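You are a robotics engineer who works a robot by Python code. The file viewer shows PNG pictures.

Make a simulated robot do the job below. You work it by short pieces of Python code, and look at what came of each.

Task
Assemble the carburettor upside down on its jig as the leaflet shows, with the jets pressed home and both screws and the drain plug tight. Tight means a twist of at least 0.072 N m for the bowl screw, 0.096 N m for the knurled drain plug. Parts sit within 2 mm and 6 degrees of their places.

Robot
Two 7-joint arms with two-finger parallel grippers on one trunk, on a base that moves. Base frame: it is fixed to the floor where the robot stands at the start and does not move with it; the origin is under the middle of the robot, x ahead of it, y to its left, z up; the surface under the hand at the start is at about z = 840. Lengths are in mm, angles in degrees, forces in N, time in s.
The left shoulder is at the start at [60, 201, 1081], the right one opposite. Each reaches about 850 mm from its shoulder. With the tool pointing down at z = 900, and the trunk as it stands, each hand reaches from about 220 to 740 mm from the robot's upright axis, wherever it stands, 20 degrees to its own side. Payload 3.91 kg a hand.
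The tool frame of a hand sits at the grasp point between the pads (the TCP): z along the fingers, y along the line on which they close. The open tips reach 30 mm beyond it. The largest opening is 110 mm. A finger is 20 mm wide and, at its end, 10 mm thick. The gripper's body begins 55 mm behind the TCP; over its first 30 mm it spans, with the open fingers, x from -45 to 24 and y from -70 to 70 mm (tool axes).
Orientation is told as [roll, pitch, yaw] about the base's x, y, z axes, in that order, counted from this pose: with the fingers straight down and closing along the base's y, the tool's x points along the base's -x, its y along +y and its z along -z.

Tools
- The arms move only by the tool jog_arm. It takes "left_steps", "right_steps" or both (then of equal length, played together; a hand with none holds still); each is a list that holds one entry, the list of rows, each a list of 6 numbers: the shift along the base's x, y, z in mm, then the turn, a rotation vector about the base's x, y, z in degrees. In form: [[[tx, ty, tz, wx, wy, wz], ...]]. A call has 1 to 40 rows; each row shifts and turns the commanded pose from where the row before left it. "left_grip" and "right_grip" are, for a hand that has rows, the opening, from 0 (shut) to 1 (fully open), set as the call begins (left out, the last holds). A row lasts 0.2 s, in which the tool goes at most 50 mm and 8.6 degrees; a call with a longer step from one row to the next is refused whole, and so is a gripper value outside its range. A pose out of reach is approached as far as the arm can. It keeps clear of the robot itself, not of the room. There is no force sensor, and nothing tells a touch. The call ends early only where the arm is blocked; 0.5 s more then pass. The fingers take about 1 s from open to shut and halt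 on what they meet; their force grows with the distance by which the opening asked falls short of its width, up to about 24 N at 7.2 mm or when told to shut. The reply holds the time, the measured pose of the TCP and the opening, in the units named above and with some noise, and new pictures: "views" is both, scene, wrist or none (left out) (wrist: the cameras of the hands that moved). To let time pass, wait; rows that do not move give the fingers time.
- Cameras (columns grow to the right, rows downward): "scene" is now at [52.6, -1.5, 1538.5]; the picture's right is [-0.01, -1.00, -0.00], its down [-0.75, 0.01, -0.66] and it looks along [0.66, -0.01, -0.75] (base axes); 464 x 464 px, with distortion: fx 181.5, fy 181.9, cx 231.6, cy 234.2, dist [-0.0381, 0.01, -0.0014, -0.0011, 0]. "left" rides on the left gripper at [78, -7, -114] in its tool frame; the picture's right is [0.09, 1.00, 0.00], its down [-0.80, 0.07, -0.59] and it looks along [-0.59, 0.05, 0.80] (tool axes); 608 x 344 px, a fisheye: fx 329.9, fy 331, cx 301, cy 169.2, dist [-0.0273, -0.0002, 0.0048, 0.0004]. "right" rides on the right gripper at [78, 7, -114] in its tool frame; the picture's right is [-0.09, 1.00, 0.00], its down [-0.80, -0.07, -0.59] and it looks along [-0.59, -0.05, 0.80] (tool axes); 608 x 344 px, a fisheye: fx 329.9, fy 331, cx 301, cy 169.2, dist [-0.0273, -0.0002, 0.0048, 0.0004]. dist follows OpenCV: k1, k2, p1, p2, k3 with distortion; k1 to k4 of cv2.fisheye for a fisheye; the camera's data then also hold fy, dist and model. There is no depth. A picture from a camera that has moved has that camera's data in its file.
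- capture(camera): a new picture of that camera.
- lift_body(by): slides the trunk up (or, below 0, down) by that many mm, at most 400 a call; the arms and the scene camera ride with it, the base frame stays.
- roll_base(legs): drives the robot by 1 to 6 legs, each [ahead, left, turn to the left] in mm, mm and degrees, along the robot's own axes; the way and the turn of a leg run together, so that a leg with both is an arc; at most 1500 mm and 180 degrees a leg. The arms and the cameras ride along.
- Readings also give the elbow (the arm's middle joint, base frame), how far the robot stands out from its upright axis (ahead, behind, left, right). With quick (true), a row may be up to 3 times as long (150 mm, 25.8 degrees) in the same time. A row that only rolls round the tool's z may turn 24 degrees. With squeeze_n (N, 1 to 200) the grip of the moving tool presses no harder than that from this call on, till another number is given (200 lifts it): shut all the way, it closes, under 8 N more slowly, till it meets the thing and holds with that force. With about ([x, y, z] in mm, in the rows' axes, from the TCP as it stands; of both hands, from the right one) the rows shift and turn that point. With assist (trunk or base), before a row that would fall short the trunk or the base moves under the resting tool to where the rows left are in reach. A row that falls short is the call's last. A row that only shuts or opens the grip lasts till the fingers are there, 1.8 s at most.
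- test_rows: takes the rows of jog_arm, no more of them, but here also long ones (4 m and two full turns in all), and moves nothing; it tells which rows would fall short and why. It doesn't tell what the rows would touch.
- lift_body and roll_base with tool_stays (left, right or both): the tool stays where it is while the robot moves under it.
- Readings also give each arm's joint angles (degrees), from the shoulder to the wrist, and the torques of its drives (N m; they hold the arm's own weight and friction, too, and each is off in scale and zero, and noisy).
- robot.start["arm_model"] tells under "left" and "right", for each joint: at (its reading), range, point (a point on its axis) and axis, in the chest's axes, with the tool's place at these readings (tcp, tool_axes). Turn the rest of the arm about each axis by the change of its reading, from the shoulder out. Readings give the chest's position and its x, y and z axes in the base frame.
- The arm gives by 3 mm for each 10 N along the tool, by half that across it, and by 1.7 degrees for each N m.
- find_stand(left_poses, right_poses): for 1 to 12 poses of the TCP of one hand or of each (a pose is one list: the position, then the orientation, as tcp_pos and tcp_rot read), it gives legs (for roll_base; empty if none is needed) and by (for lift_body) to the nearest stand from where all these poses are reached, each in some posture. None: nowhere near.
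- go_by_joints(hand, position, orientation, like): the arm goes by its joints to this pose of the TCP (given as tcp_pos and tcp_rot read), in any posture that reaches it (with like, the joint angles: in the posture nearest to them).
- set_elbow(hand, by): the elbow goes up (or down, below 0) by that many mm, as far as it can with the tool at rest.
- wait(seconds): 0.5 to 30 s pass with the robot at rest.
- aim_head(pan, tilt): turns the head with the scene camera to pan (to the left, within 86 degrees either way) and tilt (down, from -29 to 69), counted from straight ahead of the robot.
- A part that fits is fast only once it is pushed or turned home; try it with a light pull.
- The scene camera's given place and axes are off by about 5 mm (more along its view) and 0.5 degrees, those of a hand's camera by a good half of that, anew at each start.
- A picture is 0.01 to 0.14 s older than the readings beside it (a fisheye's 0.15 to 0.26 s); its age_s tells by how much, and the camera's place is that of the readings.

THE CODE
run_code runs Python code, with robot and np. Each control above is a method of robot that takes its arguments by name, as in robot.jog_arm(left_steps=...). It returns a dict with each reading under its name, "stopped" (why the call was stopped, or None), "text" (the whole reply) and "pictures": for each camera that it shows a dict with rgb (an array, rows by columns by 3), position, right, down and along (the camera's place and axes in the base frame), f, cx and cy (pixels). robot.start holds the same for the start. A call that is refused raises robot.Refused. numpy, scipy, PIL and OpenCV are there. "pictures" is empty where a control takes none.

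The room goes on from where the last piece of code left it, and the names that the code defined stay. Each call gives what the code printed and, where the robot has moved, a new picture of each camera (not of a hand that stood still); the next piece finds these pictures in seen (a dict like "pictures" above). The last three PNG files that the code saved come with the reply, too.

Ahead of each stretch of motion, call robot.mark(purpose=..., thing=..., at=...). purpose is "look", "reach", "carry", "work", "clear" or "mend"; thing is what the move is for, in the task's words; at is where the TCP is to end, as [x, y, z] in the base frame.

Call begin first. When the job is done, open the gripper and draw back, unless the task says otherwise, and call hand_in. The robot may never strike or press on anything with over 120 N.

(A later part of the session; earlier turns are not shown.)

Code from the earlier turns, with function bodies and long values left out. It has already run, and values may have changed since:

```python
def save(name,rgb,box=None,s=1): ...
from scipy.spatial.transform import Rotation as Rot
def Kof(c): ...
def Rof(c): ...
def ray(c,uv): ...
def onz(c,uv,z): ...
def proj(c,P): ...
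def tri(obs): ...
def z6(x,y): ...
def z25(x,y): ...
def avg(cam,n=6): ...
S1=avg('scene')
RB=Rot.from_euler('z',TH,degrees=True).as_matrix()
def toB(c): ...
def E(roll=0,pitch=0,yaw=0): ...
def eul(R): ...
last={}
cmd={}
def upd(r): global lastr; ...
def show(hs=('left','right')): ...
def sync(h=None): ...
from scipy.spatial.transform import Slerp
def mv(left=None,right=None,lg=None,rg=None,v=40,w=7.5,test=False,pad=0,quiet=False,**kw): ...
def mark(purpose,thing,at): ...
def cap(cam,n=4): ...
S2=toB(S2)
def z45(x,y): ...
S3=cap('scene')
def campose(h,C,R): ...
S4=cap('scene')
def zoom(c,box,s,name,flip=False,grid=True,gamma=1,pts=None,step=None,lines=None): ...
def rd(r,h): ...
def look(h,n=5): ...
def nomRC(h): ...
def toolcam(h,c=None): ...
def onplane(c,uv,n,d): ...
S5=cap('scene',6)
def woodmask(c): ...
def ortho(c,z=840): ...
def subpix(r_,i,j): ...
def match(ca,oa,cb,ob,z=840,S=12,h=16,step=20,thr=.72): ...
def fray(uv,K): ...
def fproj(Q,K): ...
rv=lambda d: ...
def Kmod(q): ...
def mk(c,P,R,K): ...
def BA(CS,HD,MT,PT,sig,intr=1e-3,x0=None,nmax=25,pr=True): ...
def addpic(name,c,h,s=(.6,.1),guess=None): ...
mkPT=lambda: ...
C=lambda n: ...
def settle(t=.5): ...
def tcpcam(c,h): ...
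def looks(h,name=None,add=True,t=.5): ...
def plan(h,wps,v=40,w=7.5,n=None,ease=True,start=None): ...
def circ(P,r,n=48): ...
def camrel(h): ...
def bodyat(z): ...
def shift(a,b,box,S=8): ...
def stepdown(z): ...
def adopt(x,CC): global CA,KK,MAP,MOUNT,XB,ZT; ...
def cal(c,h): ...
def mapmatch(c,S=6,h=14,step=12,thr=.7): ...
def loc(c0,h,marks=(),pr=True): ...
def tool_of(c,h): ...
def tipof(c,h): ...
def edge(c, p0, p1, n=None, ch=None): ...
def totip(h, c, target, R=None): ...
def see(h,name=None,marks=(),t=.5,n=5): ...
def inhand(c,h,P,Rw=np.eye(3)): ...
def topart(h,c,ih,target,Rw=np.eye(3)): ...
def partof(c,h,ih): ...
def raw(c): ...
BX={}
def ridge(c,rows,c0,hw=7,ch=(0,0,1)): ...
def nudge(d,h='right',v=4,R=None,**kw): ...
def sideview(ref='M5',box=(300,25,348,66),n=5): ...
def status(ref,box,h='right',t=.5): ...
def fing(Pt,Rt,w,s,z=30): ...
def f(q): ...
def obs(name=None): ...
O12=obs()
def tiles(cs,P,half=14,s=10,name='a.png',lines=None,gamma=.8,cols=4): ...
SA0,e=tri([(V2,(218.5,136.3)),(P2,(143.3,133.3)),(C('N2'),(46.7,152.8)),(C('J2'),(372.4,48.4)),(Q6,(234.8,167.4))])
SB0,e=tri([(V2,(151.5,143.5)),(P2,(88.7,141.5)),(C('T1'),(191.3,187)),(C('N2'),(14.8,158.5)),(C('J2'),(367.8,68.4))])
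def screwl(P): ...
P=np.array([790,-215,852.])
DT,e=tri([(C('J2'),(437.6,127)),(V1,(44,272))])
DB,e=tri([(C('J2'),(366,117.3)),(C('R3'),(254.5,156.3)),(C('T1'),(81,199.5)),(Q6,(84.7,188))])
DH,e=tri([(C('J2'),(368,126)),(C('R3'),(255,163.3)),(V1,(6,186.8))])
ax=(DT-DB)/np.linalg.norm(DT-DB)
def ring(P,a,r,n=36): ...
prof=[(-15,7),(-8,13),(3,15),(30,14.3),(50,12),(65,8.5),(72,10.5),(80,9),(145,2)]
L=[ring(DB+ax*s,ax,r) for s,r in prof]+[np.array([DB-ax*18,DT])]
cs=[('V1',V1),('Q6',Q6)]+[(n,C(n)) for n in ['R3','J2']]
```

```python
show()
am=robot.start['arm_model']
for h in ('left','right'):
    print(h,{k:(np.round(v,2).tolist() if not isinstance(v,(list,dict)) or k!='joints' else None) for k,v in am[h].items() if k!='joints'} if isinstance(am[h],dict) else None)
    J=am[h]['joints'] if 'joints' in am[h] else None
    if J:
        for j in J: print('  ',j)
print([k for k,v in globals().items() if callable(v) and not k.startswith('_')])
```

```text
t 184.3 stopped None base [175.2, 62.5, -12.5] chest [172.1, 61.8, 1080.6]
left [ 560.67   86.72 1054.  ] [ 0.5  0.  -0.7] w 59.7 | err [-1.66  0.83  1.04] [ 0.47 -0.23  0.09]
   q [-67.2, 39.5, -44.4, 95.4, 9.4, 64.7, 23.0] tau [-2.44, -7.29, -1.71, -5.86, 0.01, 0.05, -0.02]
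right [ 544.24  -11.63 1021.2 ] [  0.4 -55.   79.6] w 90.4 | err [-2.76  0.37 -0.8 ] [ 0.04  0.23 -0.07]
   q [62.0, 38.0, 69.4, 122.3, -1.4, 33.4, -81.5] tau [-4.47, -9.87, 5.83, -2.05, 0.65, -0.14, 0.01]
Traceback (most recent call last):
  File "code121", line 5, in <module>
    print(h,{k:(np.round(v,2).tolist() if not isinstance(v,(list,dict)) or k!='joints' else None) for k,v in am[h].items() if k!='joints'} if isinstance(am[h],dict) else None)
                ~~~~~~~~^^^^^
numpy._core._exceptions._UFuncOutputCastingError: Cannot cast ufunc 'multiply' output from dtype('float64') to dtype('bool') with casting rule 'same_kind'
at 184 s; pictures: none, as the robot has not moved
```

```python
print(am)
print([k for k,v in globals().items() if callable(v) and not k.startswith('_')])
print({k:v for k,v in lastr.items() if k not in('pictures','text')})
```

```text
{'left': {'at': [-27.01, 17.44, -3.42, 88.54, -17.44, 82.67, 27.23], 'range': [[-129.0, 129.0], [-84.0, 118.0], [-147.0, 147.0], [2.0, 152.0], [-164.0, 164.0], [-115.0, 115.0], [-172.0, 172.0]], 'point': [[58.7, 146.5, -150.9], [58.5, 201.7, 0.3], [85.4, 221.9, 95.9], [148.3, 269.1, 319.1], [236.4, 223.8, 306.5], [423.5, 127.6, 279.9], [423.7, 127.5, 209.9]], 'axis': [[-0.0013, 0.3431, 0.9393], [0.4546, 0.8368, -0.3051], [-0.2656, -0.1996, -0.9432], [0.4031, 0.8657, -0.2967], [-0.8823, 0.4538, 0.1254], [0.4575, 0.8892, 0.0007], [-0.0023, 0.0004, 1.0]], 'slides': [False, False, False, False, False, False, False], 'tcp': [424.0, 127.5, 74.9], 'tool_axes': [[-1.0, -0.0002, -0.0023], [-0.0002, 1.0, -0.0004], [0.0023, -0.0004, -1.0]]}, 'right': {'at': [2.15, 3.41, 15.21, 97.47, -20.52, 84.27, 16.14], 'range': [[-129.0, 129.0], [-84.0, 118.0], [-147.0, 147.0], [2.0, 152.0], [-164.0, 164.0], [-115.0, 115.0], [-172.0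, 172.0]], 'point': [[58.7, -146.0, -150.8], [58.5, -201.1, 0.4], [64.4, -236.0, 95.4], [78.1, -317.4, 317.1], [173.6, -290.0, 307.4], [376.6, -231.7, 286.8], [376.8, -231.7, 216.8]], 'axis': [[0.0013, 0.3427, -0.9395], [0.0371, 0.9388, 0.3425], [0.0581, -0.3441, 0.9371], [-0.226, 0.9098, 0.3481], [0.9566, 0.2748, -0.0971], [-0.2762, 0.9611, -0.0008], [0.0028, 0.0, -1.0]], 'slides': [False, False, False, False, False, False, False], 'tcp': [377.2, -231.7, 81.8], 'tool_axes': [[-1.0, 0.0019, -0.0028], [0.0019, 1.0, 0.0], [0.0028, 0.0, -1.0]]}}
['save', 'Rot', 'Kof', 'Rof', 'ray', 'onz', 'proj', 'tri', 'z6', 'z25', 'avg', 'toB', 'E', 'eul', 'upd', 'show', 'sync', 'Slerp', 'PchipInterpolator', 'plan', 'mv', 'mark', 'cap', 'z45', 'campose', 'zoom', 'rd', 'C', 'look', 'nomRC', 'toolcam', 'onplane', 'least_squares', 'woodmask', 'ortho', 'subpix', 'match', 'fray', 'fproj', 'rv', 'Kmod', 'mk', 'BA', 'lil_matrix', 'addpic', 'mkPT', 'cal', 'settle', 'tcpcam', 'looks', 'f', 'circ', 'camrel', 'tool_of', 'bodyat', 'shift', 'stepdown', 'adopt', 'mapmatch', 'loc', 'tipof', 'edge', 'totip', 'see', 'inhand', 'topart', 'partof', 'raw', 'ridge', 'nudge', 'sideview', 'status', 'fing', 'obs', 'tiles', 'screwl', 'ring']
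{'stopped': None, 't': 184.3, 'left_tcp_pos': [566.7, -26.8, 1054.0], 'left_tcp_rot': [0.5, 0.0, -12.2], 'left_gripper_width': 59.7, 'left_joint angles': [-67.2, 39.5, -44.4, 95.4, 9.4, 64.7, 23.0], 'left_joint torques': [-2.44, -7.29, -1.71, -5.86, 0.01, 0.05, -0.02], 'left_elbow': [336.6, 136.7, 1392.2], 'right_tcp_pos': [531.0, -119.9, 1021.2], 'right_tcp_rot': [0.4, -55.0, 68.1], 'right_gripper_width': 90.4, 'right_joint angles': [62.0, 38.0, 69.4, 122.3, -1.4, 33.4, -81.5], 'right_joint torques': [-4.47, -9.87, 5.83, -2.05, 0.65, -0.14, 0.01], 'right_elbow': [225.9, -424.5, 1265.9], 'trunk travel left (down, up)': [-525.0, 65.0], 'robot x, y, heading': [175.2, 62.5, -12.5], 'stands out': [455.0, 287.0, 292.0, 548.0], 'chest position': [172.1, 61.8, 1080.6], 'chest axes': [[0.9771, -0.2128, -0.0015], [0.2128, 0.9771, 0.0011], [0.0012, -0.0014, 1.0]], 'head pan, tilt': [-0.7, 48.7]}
at 184 s; pictures: none, as the robot has not moved
```

```python
def fk(h,q):
    m=am[h];T=np.eye(3);t=np.zeros(3);pts=[];axs=[]
    for i in range(7):
        p=T@np.array(m['point'][i])+t;a=T@np.array(m['axis'][i]);a/=np.linalg.norm(a);pts.append(p);axs.append(a)
        Ri=rv(a*(q[i]-m['at'][i]));T=Ri@T;t=Ri@(t-p)+p
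    Pc=np.array(lastr['chest position']);Ac=np.array(lastr['chest axes']).T
    W=lambda x:RB.T@(Pc+Ac@x)
    return W(T@np.array(m['tcp'])+t),RB.T@Ac@T@np.array(m['tool_axes']).T,[W(p) for p in pts],[RB.T@Ac@a for a in axs]
for h in('left','right'):
    P,R,pts,_=fk(h,lastr[h+'_joint angles']);print(h,P,eul(R),last[h][0],eul(last[h][1]))
def ikpath(h,wps,q0=None,start=None,pr=True):
    q=np.array(q0 if q0 is not None else lastr[h+'_joint angles'],float);P0,R0=start or cmd[h]
    lo,hi=np.array(am[h]['range']).T
    for P1,R1 in wps:
        P1=np.array(P1,float);n=int(max(np.linalg.norm(P1-P0)/25,np.degrees(Rot.from_matrix(R1@R0.T).magnitude())/6))+1
        sl=Slerp([0,1],Rot.from_matrix([R0,R1]))
        for s in np.linspace(0,1,n+1)[1:]:
            Pt=P0+s*(P1-P0);Rt=sl(s).as_matrix()
            for it in range(4):
                P,R,pts,axs=fk(h,q)
                J=np.array([np.r_[np.cross(a,P-p)/200,a] for p,a in zip(pts,axs)]).T
                e=np.r_[(Pt-P)/200,Rot.from_matrix(Rt@R.T).as_rotvec()]
                q=q+np.degrees(J.T@np.linalg.solve(J@J.T+1e-4*np.eye(6),e))
        P,R,pts,axs=fk(h,q)
        if pr: print(h,P.round(),q.round(),'elbow',pts[3].round(),'wrist',pts[5].round(),'OUT' if ((q<lo)|(q>hi)).any() else '')
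        P0,R0=P1,R1
    return q
ikpath('left',[([561,110,1100],E(0,0,0)),([500,330,1130],E(0,0,0)),([561,122,1175],E(0,0,0)),([561,53,1175],E(0,0,0)),([500,-20,1200],E(0,0,0))])
ikpath('right',[([620,-50,1020],E(0,-30,85)),([709,-47,905],E(0,0,90)),([561,50,1040],E(0,0,90)),([709,0,905],E(0,0,0)),([709,0,905],E(0,0,-90)),([561,125,1040],E(0,0,-90)),([785,-263,870],E(0,0,-30.7)),([640,-150,1050],E(0,45,-70)),([540,-40,1090],E(0,90,-100))])
```

```text
left [ 557.09   86.51 1054.22] [ 0.41  0.11 -0.75] [ 560.67   86.72 1054.  ] [ 0.5  0.  -0.7]
right [ 542.03  -11.41 1022.24] [  0.16 -55.16  79.85] [ 544.24  -11.63 1021.2 ] [  0.4 -55.   79.6]
left [ 561.  110. 1100.] [-68.  34. -47.  92.   7.  72.  23.] elbow [ 288.  224. 1404.] wrist [ 561.  110. 1305.] 
left [ 500.  330. 1130.] [-75.  -5. -61. 108. -24.  80.  20.] elbow [ 212.  438. 1388.] wrist [ 500.  330. 1335.] 
left [ 561.  122. 1175.] [-71.  31. -52.  83.   5.  85.  22.] elbow [ 273.  239. 1410.] wrist [ 561.  122. 1380.] 
left [ 561.   53. 1175.] [-71.  39. -48.  75.  10.  87.  27.] elbow [ 284.  195. 1397.] wrist [ 561.   53. 1380.] 
left [ 500.  -20. 1200.] [-80.  42. -46.  70.  13.  92.  38.] elbow [ 255.  173. 1394.] wrist [ 500.  -20. 1405.] 
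right [ 620.  -50. 1020.] [ 35.  34.  49. 100. -19.  54. -68.] elbow [ 363. -306. 1308.] wrist [ 611. -152. 1198.] 
right [709. -47. 905.] [  7.  55.  26.  79. -47.  63. -54.] elbow [ 484. -210. 1253.] wrist [ 709.  -47. 1110.] 
right [ 561.   50. 1040.] [ -5.  33.  35. 100. -36.  70. -35.] elbow [ 394. -191. 1353.] wrist [ 561.   50. 1245.] 
right [709.  -0. 905.] [ -8.  55.   9.  77. -32.  58.  32.] elbow [ 486. -141. 1276.] wrist [ 709.   -0. 1110.] 
right [709.  -0. 905.] [-20.  55. -11.  77. -13.  54. 111.] elbow [ 473.  -89. 1294.] wrist [ 709.    0. 1110.] 
right [ 561.  125. 1040.] [-45.  37.  -9.  92. -12.  64. 133.] elbow [ 356.  -65. 1383.] wrist [ 561.  125. 1245.] 
right [ 785. -263.  870.] [ 14.  63.   1.  48. -22.  66.  25.] elbow [ 501. -233. 1202.] wrist [ 785. -263. 1075.] 
right [ 640. -150. 1050.] [20. 37.  9. 73. 13. 90. 58.] elbow [ 400. -268. 1311.] wrist [ 690. -286. 1195.] 
right [ 540.  -40. 1090.] [ 39.  25.  20. 121.  64.  74.  35.] elbow [ 322. -299. 1336.] wrist [ 504. -242. 1090.]
at 184 s; pictures: none, as the robot has not moved
```

```python
R90=E(0,0,90)
mark('reach','first bowl screw',[709,-47,912])
mv(left=[([562,100,1085],E(0,0,0)),([520,350,1140],E(0,0,0))],right=[([600,-45,1025],E(0,-40,83)),([690,-50,975],E(0,-5,89)),([710.5,-48.5,935],R90),([710.5,-48.5,911],R90)],rg=26,v=30,w=6)
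see('right','S1')
zoom(S1,(240,60,370,170),8,'a.png',lines=[proj(S1,l) for l in screwl(SB0)])
```

```text
t 188.0 stopped None base [175.2, 62.5, -12.5] chest [173.5, 63.0, 1081.0]
left [ 518.28  348.73 1140.5 ] [ 0.2 -0.1 -0. ] w 59.7 | err [-1.72 -1.27  0.5 ] [ 0.2 -0.1  0. ]
   q [-70.6, -2.3, -61.2, 103.8, -22.2, 81.3, 14.3] tau [-1.63, 2.43, 3.21, -6.29, 0.01, 0.04, -0.01]
right [708.89 -47.93 910.7 ] [ 0.1 -0.3 90. ] w 26.4 | err [-1.61  0.57 -0.3 ] [0.3 0.1 0. ]
   q [7.7, 53.5, 26.6, 80.1, -46.7, 63.2, -54.1] tau [-6.87, -16.42, 5.25, -2.9, 0.18, -0.04, -0.02]
loc right 285 d [-0.02  1.16 -0.32  0.17 -0.07  0.05] sd [0.08 0.11 0.06 0.03 0.01 0.01] rms 0.17
right tip [706.79 -45.07 882.64] [ 0.12 -0.44 89.99] w 26.4
at 189 s; pictures: scene, right, left, a.png
```

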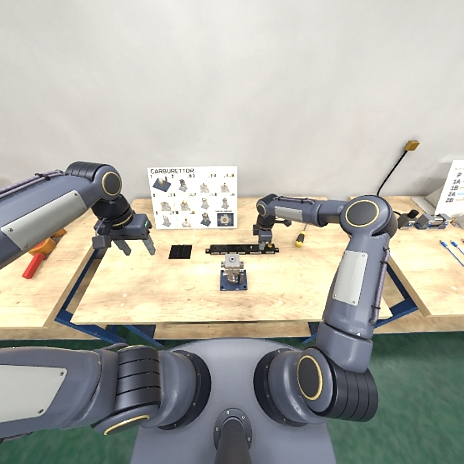

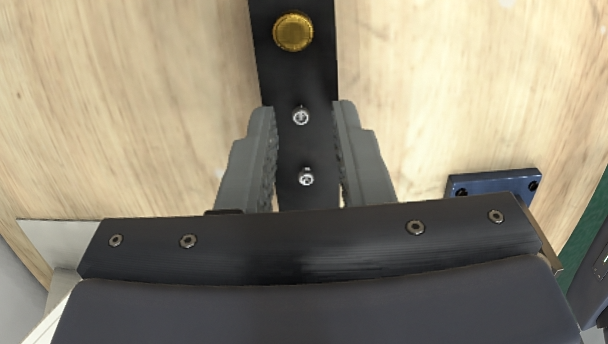

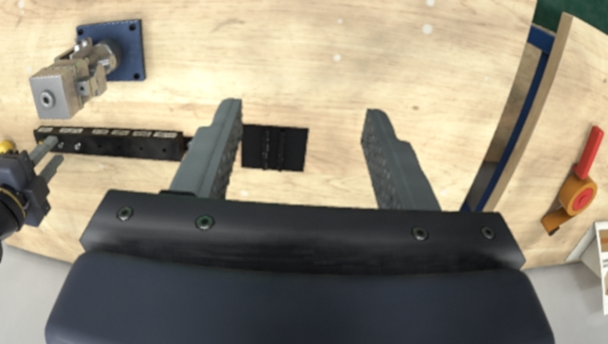

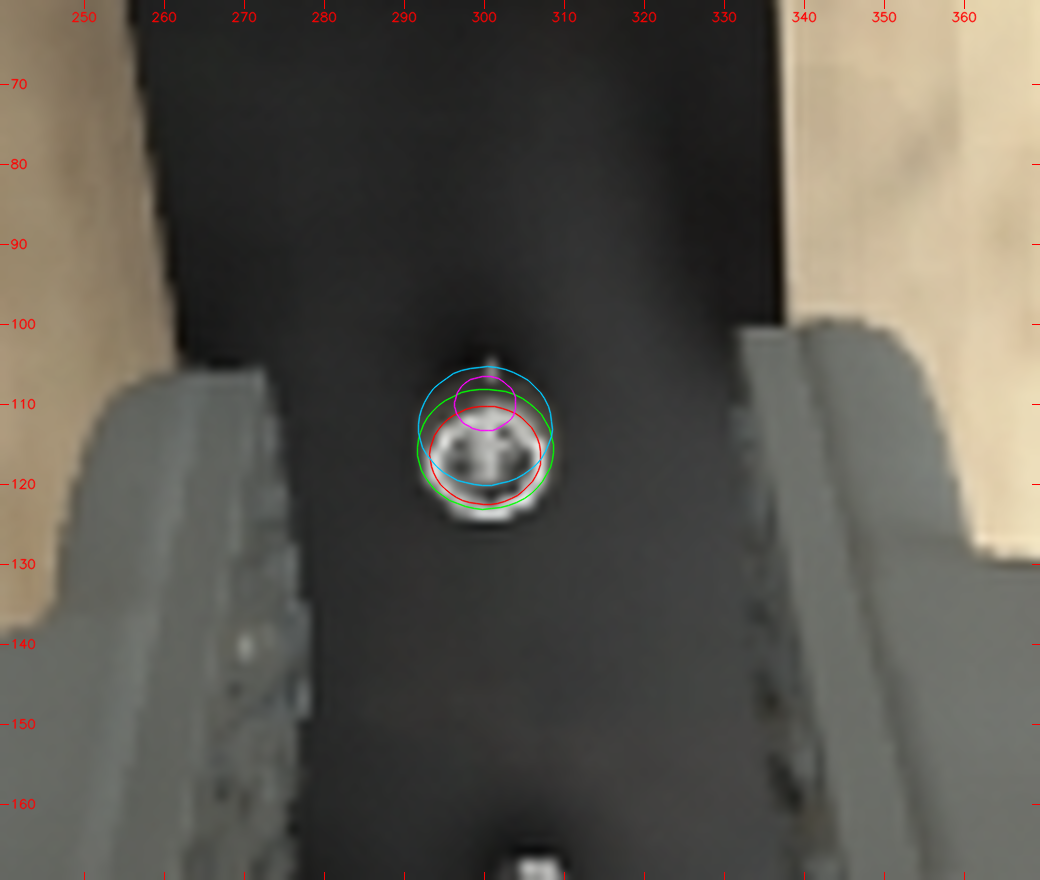

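```python
zoom(S1,(285,160,330,200),14,'a.png',lines=[proj(S1,l) for l in screwl(SA0)],gamma=.7)
PL0=np.array([708.8,-88.6,878.7])
zoom(S1,(262,0,326,64),10,'b.png',lines=[proj(S1,circ(PL0,7.5)),proj(S1,circ([708.8,-88.6,867],7.5))],gamma=.7)
SB1,e=tri([(V2,(151.5,143.5)),(P2,(88.7,141.5)),(C('T1'),(191.3,187)),(C('N2'),(14.8,158.5)),(C('J2'),(367.8,68.4)),(S1,(300.4,117.4))]);print(SB1,e)
```

```text
[708.76 -43.37 874.55] [[-0.1, 0.4], [0.2, -0.1], [0.2, -0.0], [-0.3, -0.1], [-0.0, -0.0], [0.1, -0.3]]
at 189 s; pictures: a.png, b.png
```

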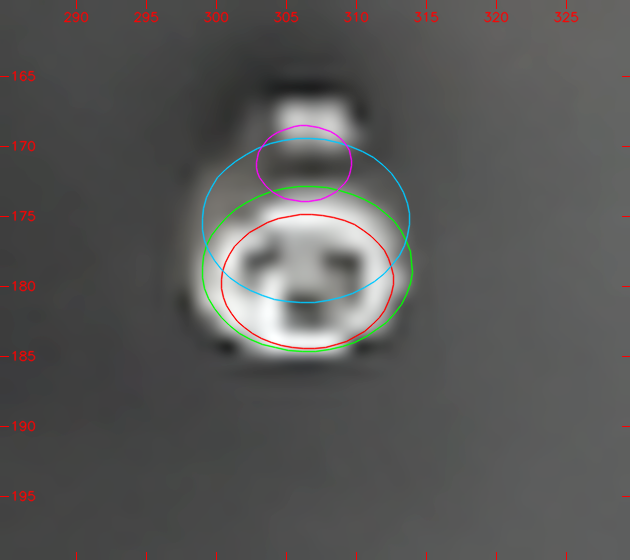

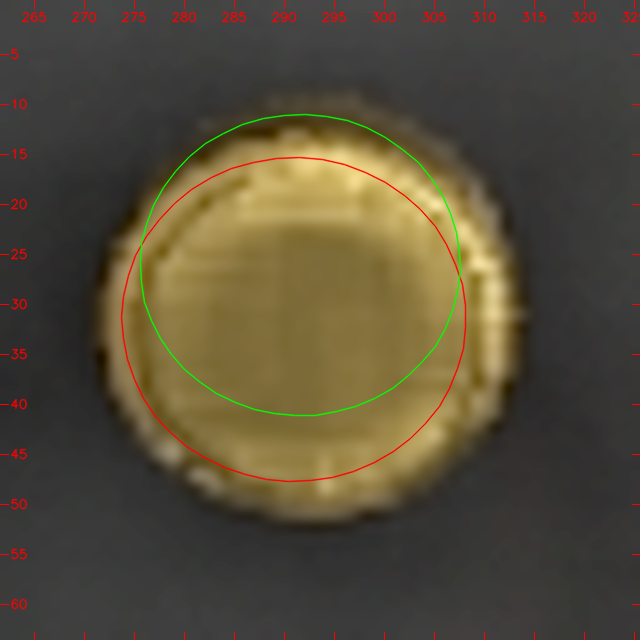

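```python
mark('reach','first bowl screw',[708.7,-46.8,899.3])
P,R=totip('right',S1,[708.7,-46.8,869.4],R90)
mv(right=[(P+[0,0,7],R),(P,R)],v=5,rg=16,quiet=True)
see('right','S2')
zoom(S2,(265,90,345,160),12,'a.png',lines=[proj(S2,l) for l in screwl(SB1)],gamma=.8)
```

```text
loc right 254 d [-0.35  1.03  0.61  0.13 -0.05  0.04] sd [0.08 0.11 0.06 0.04 0.01 0.01] rms 0.17
right tip [709.32 -46.24 870.06] [ 0.19  0.07 89.97] w 16.3
at 190 s; pictures: scene, right, a.png
```

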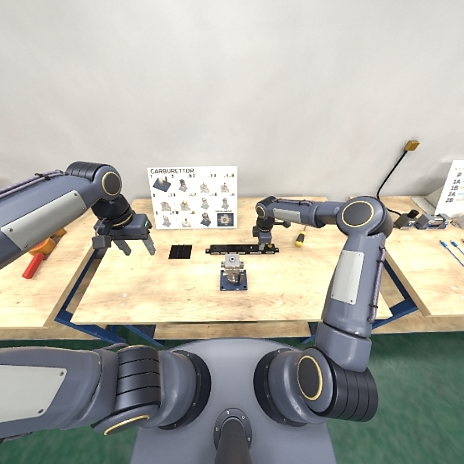

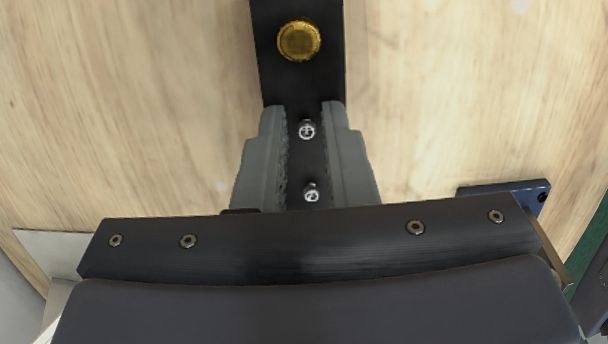

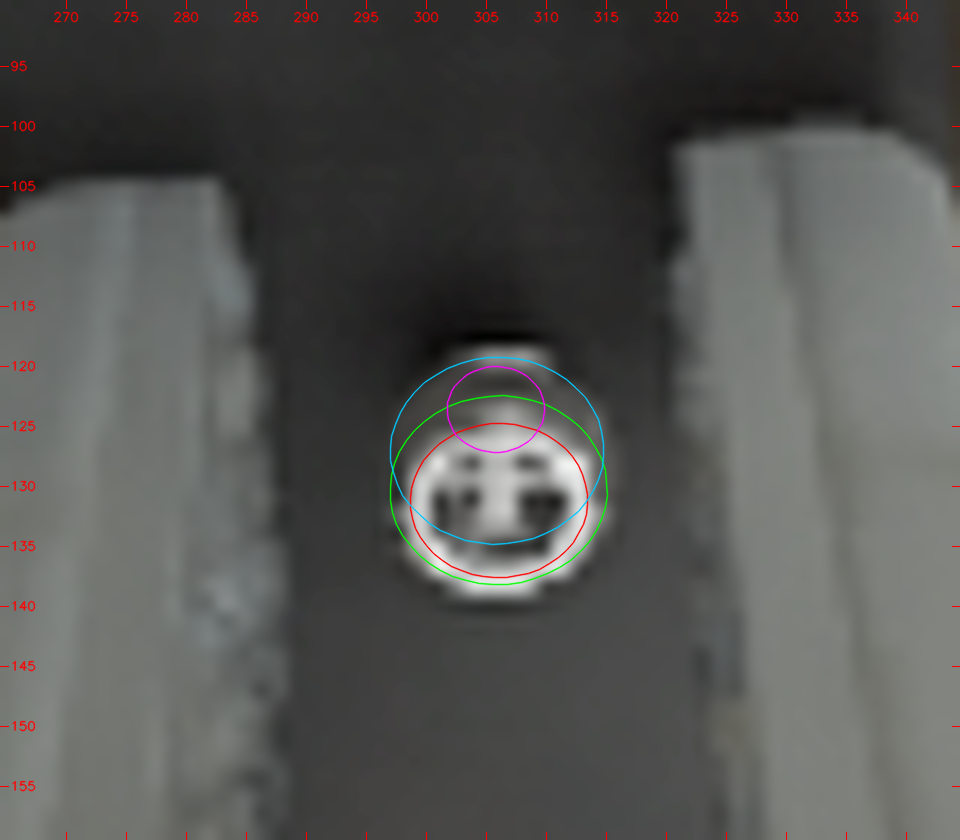

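```python
nudge([-.55,-.5,-.8],v=2)
nudge([0,0,0],rg=0,squeeze_n=15)
see('right','S3')
zoom(S3,(265,90,345,160),12,'a.png',lines=[proj(S3,l) for l in screwl(SB1)],gamma=.8)
```

```text
loc right 256 d [ 1.11  0.72 -0.43  0.13 -0.07 -0.13] sd [0.08 0.11 0.06 0.04 0.01 0.01] rms 0.16
right tip [709.02 -46.79 869.46] [ 0.09  0.12 89.96] w 8.6
at 192 s; pictures: scene, right, a.png
```

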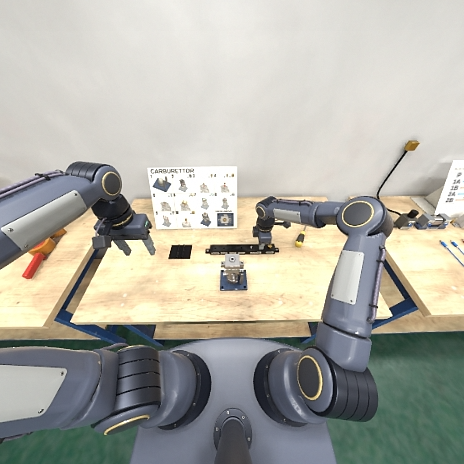

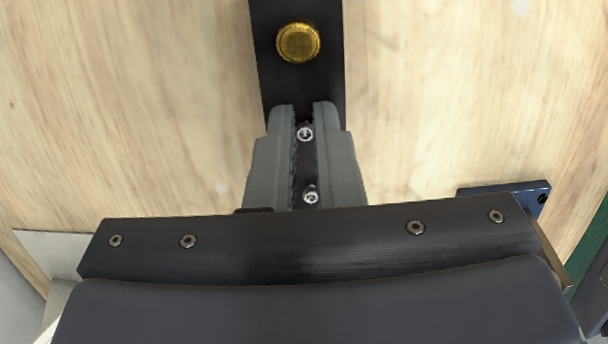

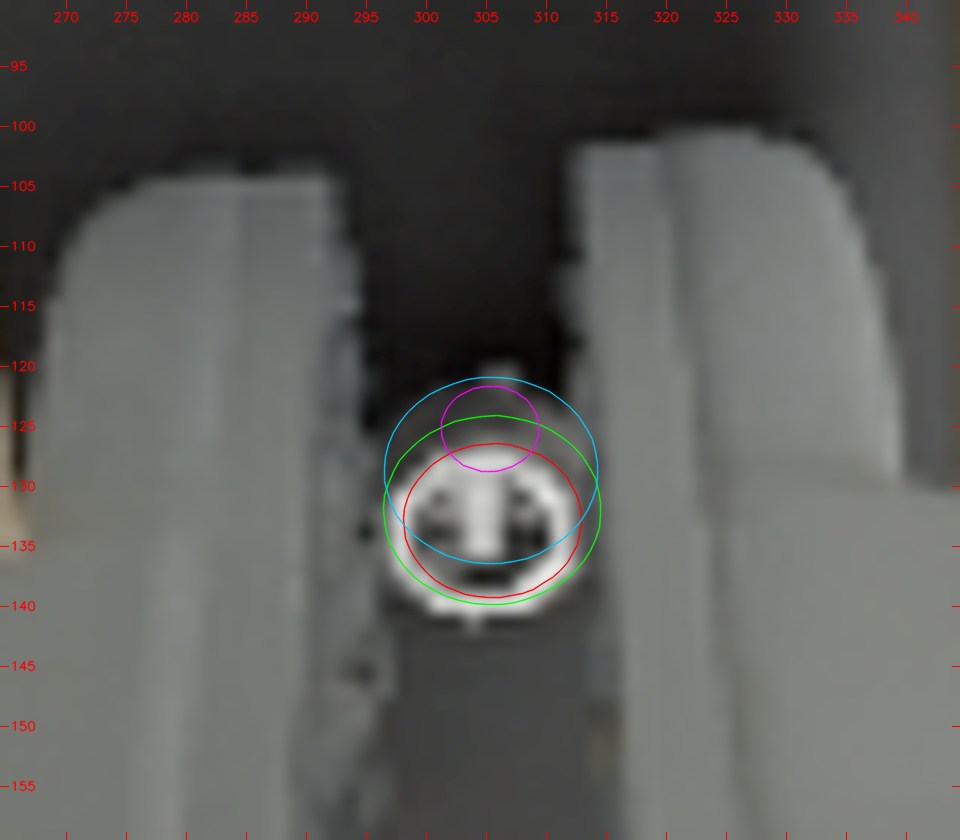

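```python
IHS=inhand(S3,'right',onz(S3,(304.7,133.9),874.55));print(IHS[0])
HR=BX['earR']+[0,0,7.4];HL=BX['earL']+[0,0,7.2];print(HR,HL)
mark('carry','first bowl screw',[560.4,49.8,1034])
nudge([0,0,20],v=6)
P,R=topart('right',S3,IHS,HR+[0,-.5,30])
mv(right=[(cmd['right'][0]+[-5,3,40],R),([640,-10,1030],R),(P+[8,-10,10],R),(P,R)],v=30,quiet=True)
see('right','S4')
print(partof(S4,'right',IHS)[0],shift(S3,S4,(298,126,312,142)))
zoom(S4,(255,70,355,160),10,'a.png',lines=[proj(S4,circ(HR,2.5)),proj(S4,circ(partof(S4,'right',IHS)[0],4.3))]+[proj(S4,circ(partof(S4,'right',IHS)[0]-[0,0,l],2)) for l in (16,20)],gamma=.8)
```

```text
[-3.88 -0.18 24.9 ]
[560.38  53.34 978.18] [561.42 121.93 978.23]
loc right 310 d [ 1.78  0.25 -0.53  0.14 -0.13  0.01] sd [0.13 0.12 0.08 0.02 0.02 0.01] rms 0.17
right tip [ 561.67   47.88 1001.43] [ 0.1   0.07 89.95] w 8.6
[ 561.86   51.76 1006.52] [-0.11  0.02  0.94]
at 196 s; pictures: scene, right, a.png
```

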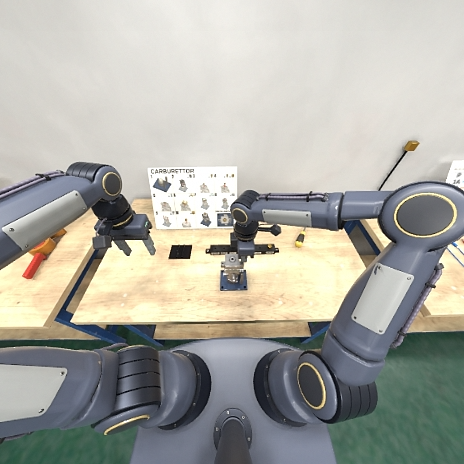

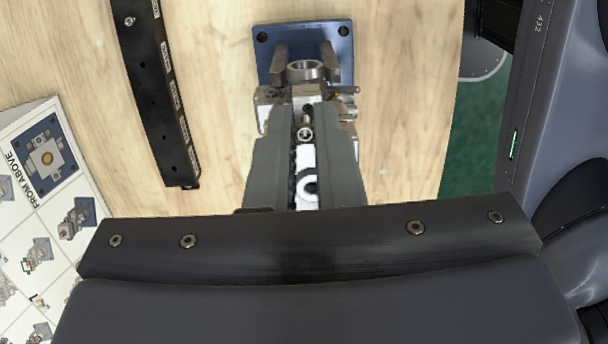

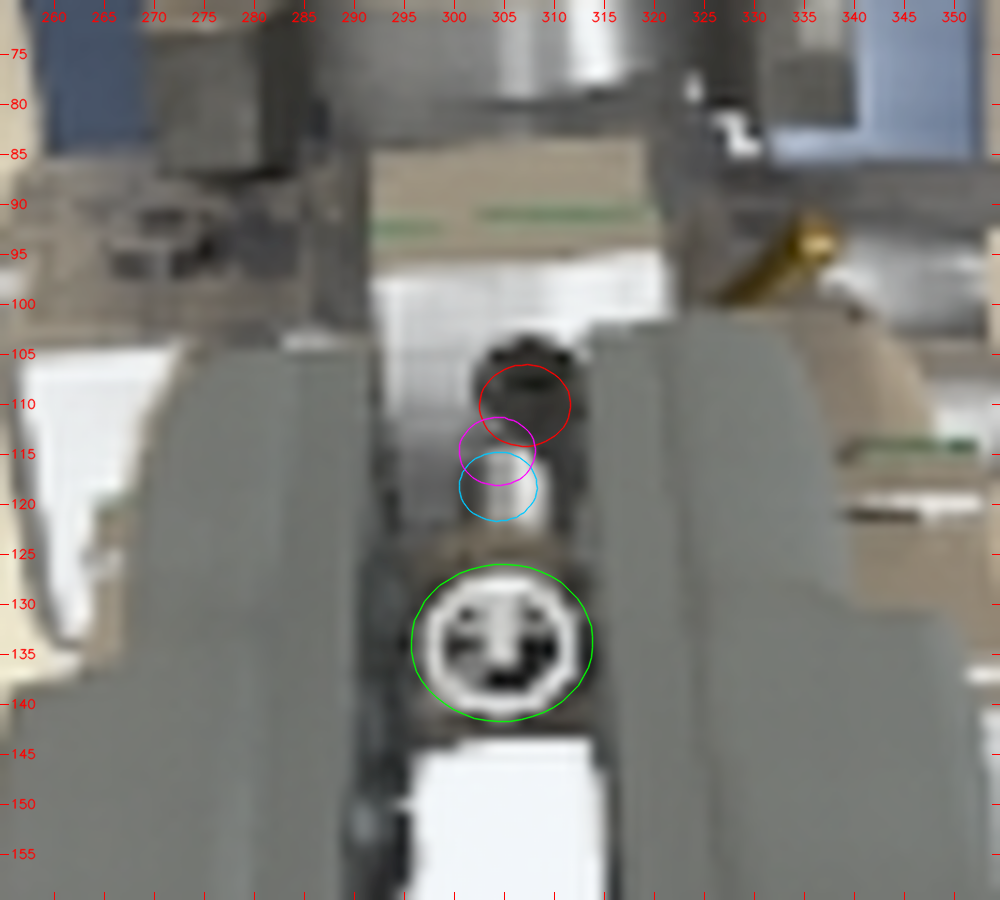

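```python
zoom(S4,(288,88,326,128),24,'a.png',gamma=.7)
for uv in [(307.3,108.3),(307.3,103.2),(302,108.3),(292.2,96.7),(321.5,94.5),(305,143.3)]:
    print(uv,onz(S4,uv,978.2),onz(S4,uv,1000))
print(S4['position'])
zoom(O12,(200,0,400,170),6,'b.png',lines=[proj(O12,circ(HR,2.5))],gamma=.8)
zoom(W6,(180,40,430,200),5,'c.png',lines=[proj(W6,circ(HR,2.5)),proj(W6,circ(HL,2.5))],gamma=.8)
```

```text
(307.3, 108.3) [560.13  52.25 978.2 ] [ 559.67   41.65 1000.  ]
(307.3, 103.2) [559.88  49.17 978.2 ] [ 559.44   38.98 1000.  ]
(302, 108.3) [563.02  51.99 978.2 ] [ 562.17   41.42 1000.  ]
(292.2, 96.7) [567.63  44.54 978.2 ] [ 566.17   34.96 1000.  ]
(321.5, 94.5) [551.86  44.67 978.2 ] [ 552.49   35.08 1000.  ]
(305, 143.3) [563.33  74.63 978.2 ] [ 562.44   61.05 1000.  ]
[ 556.63  -27.45 1142.07]
at 196 s; pictures: a.png, b.png, c.png
```

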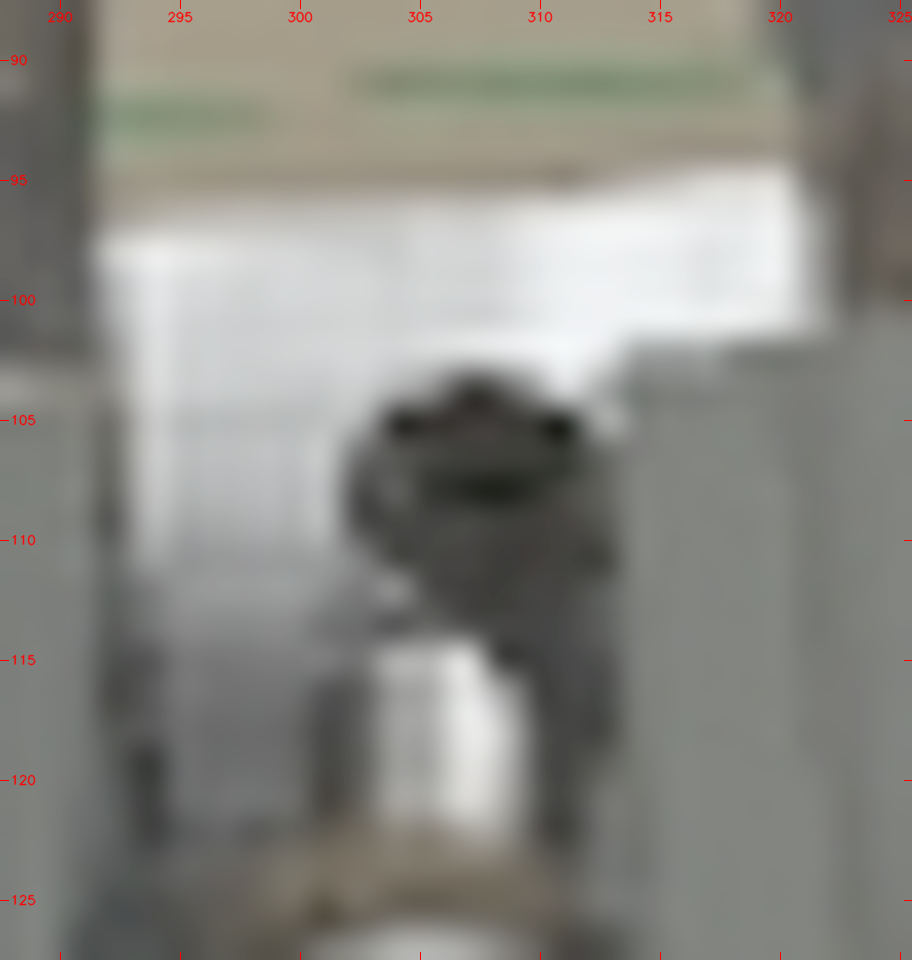

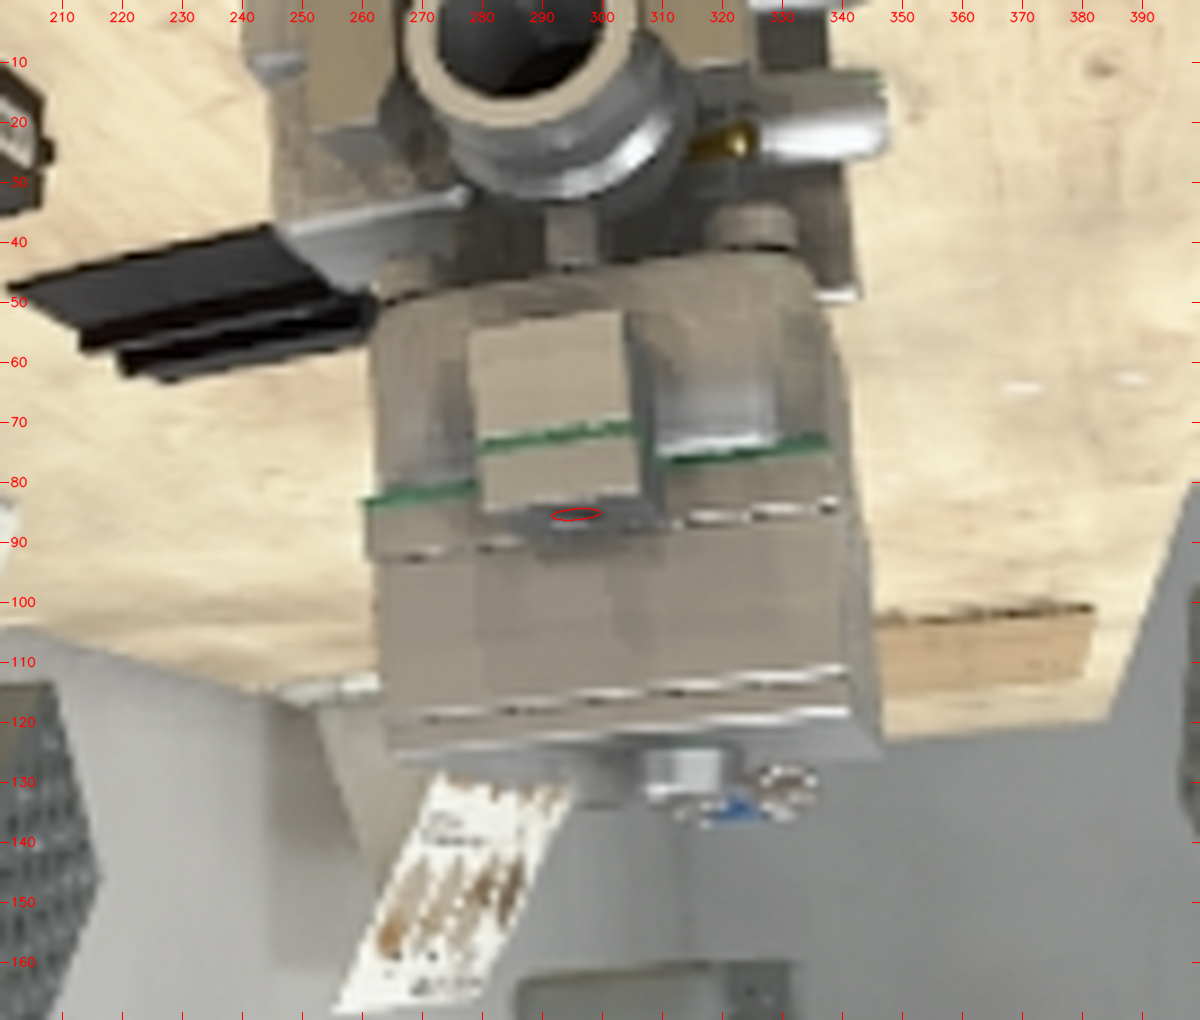

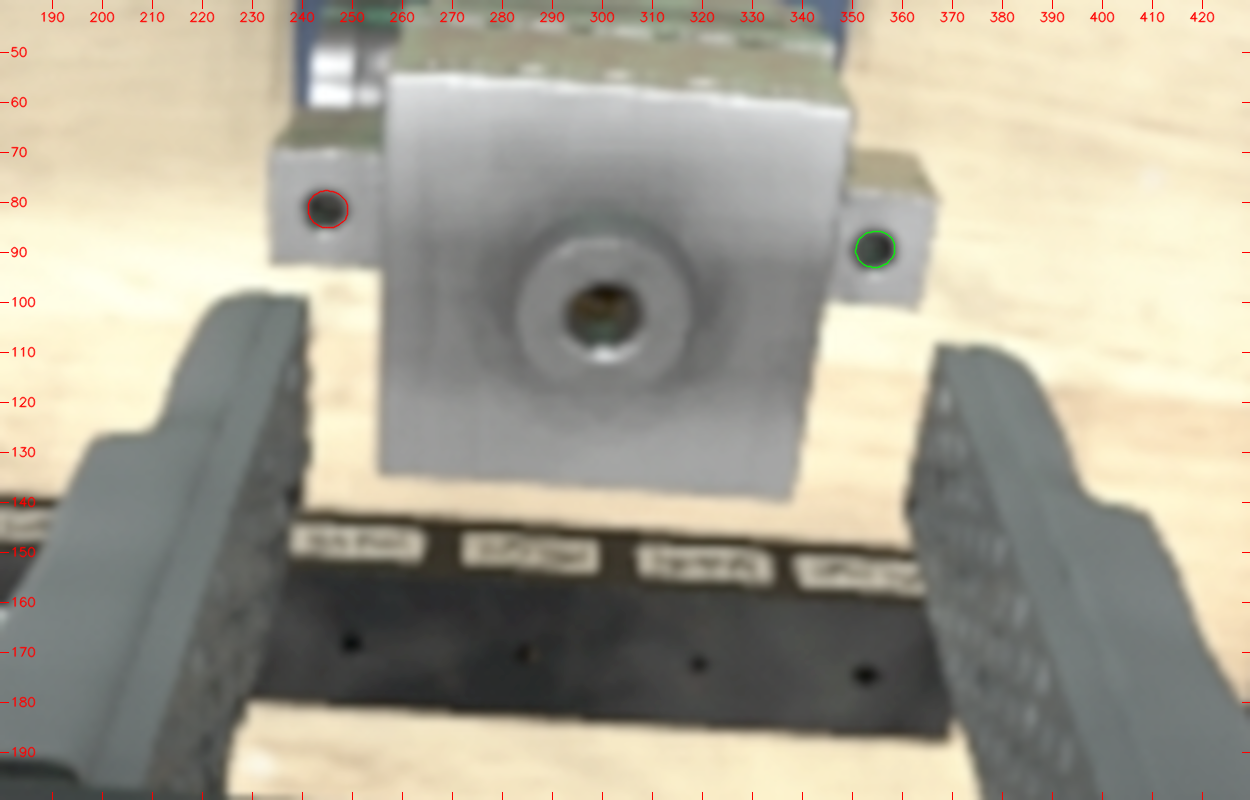

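```python
P,R=topart('right',S4,IHS,[560.15,52.7,997.5])
mv(right=[(P+[0,0,4],R),(P,R)],v=4,quiet=True)
see('right','S5')
Ps=partof(S5,'right',IHS)[0];print(Ps,shift(S3,S5,(298,126,312,142)),cmd['right'][0]-tool_of(S5,'right')[0])
zoom(S5,(285,92,325,146),18,'a.png',gamma=.7)
```

```text
loc right 296 d [ 0.62  0.22 -0.5   0.08 -0.01 -0.  ] sd [0.13 0.12 0.08 0.02 0.02 0.01] rms 0.15
right tip [559.32  48.32 992.76] [ 0.13  0.07 89.95] w 8.6
[559.51  52.2  997.85] [-0.07 -0.01  0.94] [ 1.87 -2.16 -1.19]
at 198 s; pictures: scene, right, a.png
```

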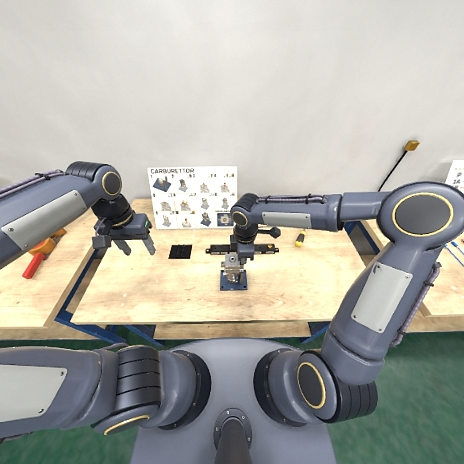

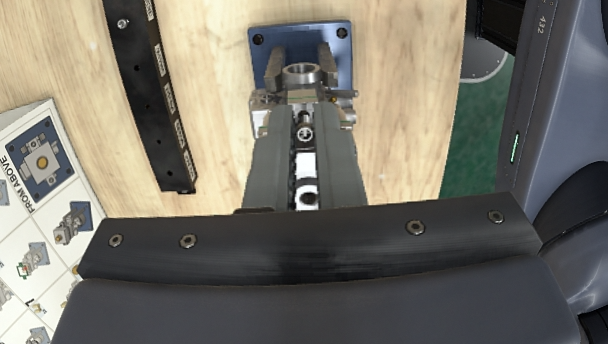

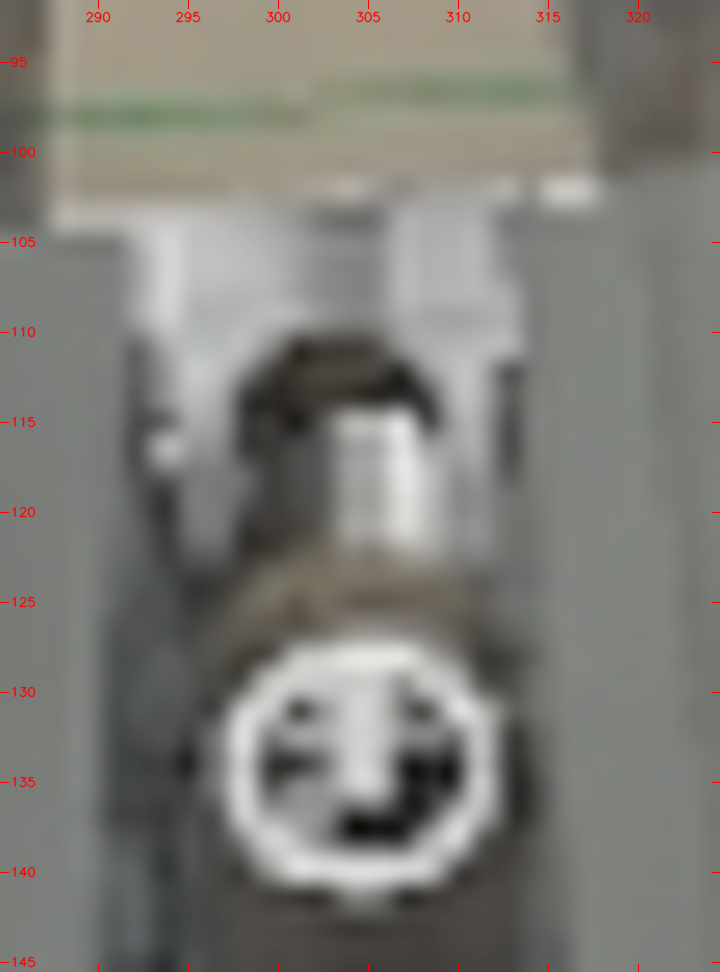

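```python
print(onz(S5,(303.2,115.2),978.2))
P,R=cmd['right']
mv(right=[(P+[.8,.25,-.5],R),(P+[.8,.25,-6],R)],v=2,quiet=True)
S6=status(S3,(298,126,312,142));print(partof(S6,'right',IHS)[0])
zoom(S6,(285,92,325,146),18,'a.png',gamma=.7)
```

```text
[560.06  52.29 978.2 ]
tip [559.77  49.02 986.47] [ 0.1   0.08 89.95] cmd-true [ 2.24 -2.62 -0.9 ] slip [-0.01 -0.08  0.94] w 8.6 tau [-5.2, -11.2, 4.42, -4.09, 0.16, 0.02, 0.01]
[559.96  52.91 991.56]
at 199 s; pictures: scene, right, a.png
```

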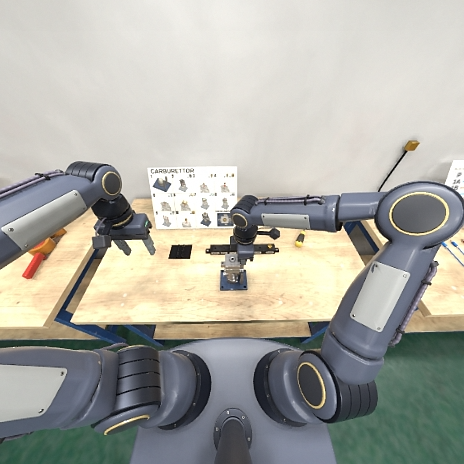

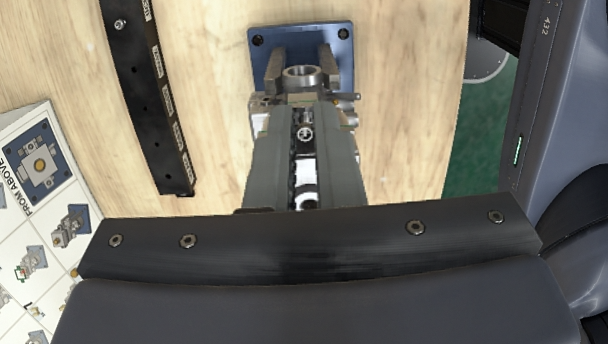

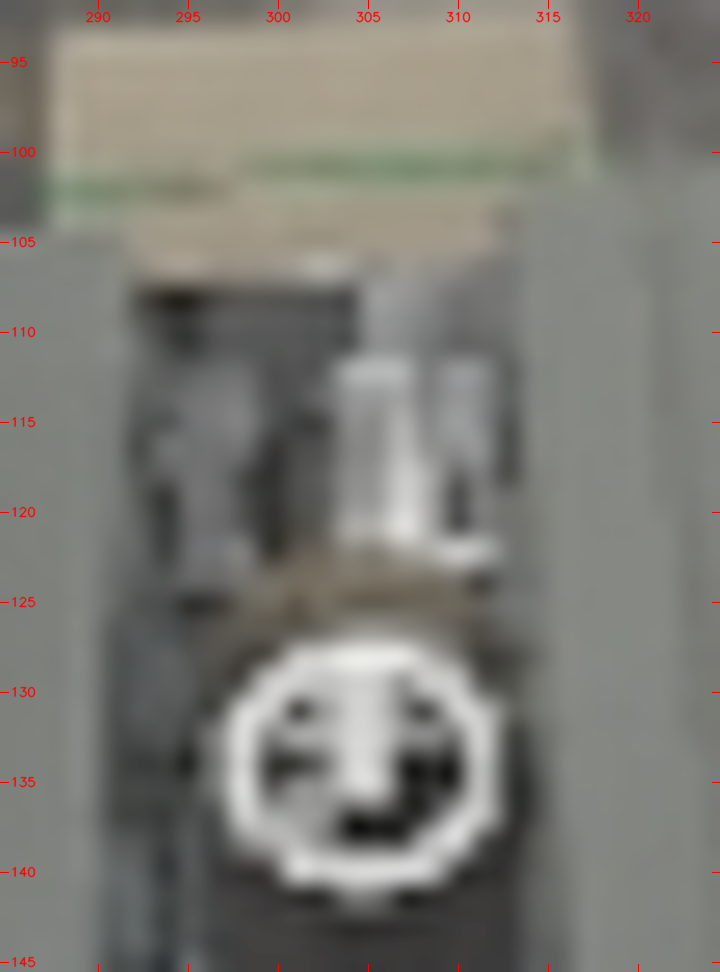

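```python
nudge([.1,-.2,-4.5],v=2)
S7=status(S3,(298,126,312,142));print(partof(S7,'right',IHS)[0])
zoom(S7,(285,92,325,146),12,'a.png',gamma=.7)
```

```text
tip [559.89  48.74 982.08] [ 0.11  0.09 89.96] cmd-true [ 2.21 -2.55 -1.01] slip [ 0.   -0.25  0.87] w 8.6 tau [-5.68, -11.03, 4.43, -4.09, 0.1, 0.01, 0.0]
[560.09  52.63 987.17]
at 201 s; pictures: scene, right, a.png
```

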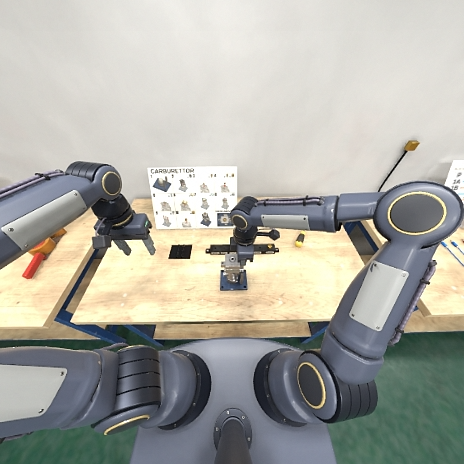

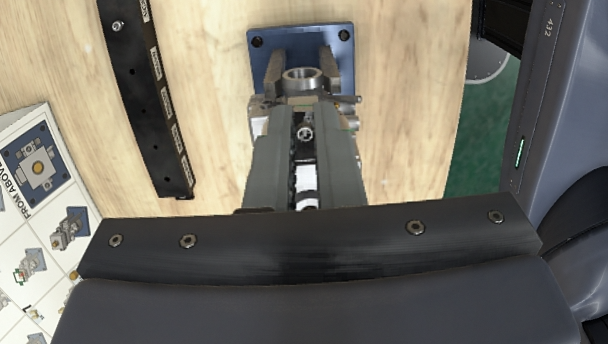

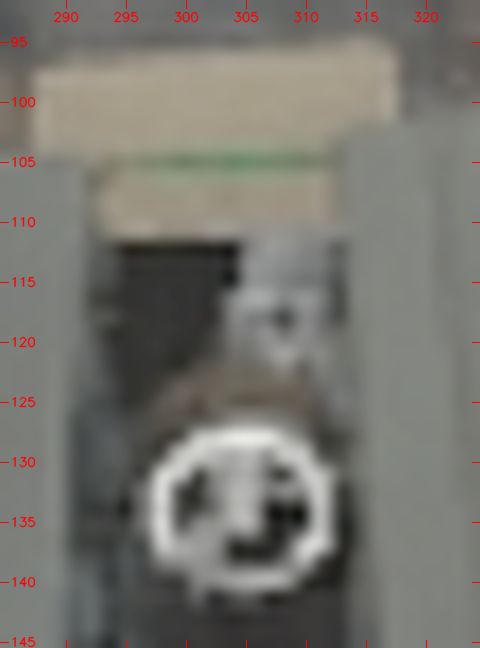

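```python
nudge([0,0,-2.5],v=1.5)
S8=status(S3,(298,126,312,142));print(partof(S8,'right',IHS)[0])
zoom(S8,(285,92,325,146),12,'a.png',gamma=.7)
```

```text
tip [560.18  48.76 979.61] [ 0.12  0.1  89.95] cmd-true [ 1.92 -2.57 -1.04] slip [ 0.02 -0.38  0.73] w 8.6 tau [-5.73, -11.11, 4.73, -4.05, 0.22, 0.0, 0.04]
[560.37  52.65 984.7 ]
at 202 s; pictures: scene, a.png
```

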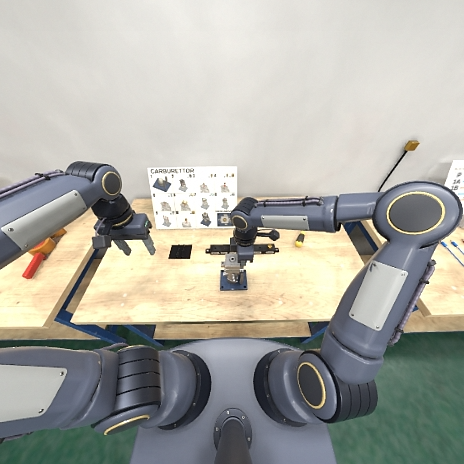

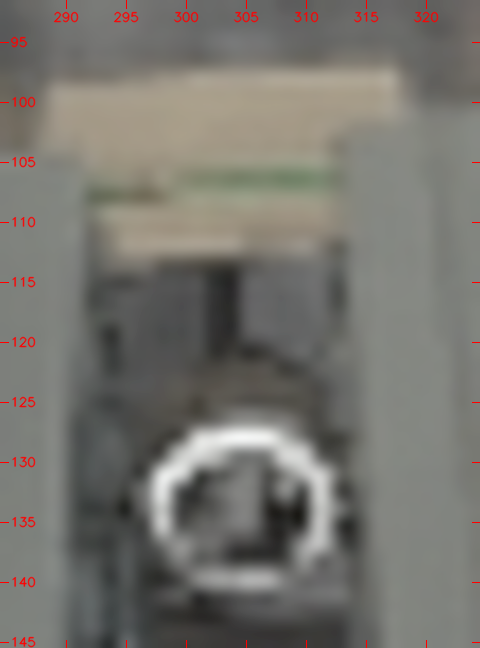

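```python
mark('clear','first bowl screw',[560,48,1045])
nudge([0,0,0],rg=18)
nudge([0,-1,30],v=12)
see('right','S9')
zoom(S9,(280,70,330,125),16,'a.png',gamma=.7,lines=[proj(S9,circ([560.2,52.4,z],3.5)) for z in (982.2,984.7)])
```

```text
loc right 298 d [ 1.74  0.4  -0.55  0.2  -0.06 -0.05] sd [0.14 0.13 0.08 0.02 0.02 0.01] rms 0.17
right tip [ 559.95   47.31 1009.25] [ 0.17  0.11 89.95] w 18.2
at 205 s; pictures: scene, right, a.png
```

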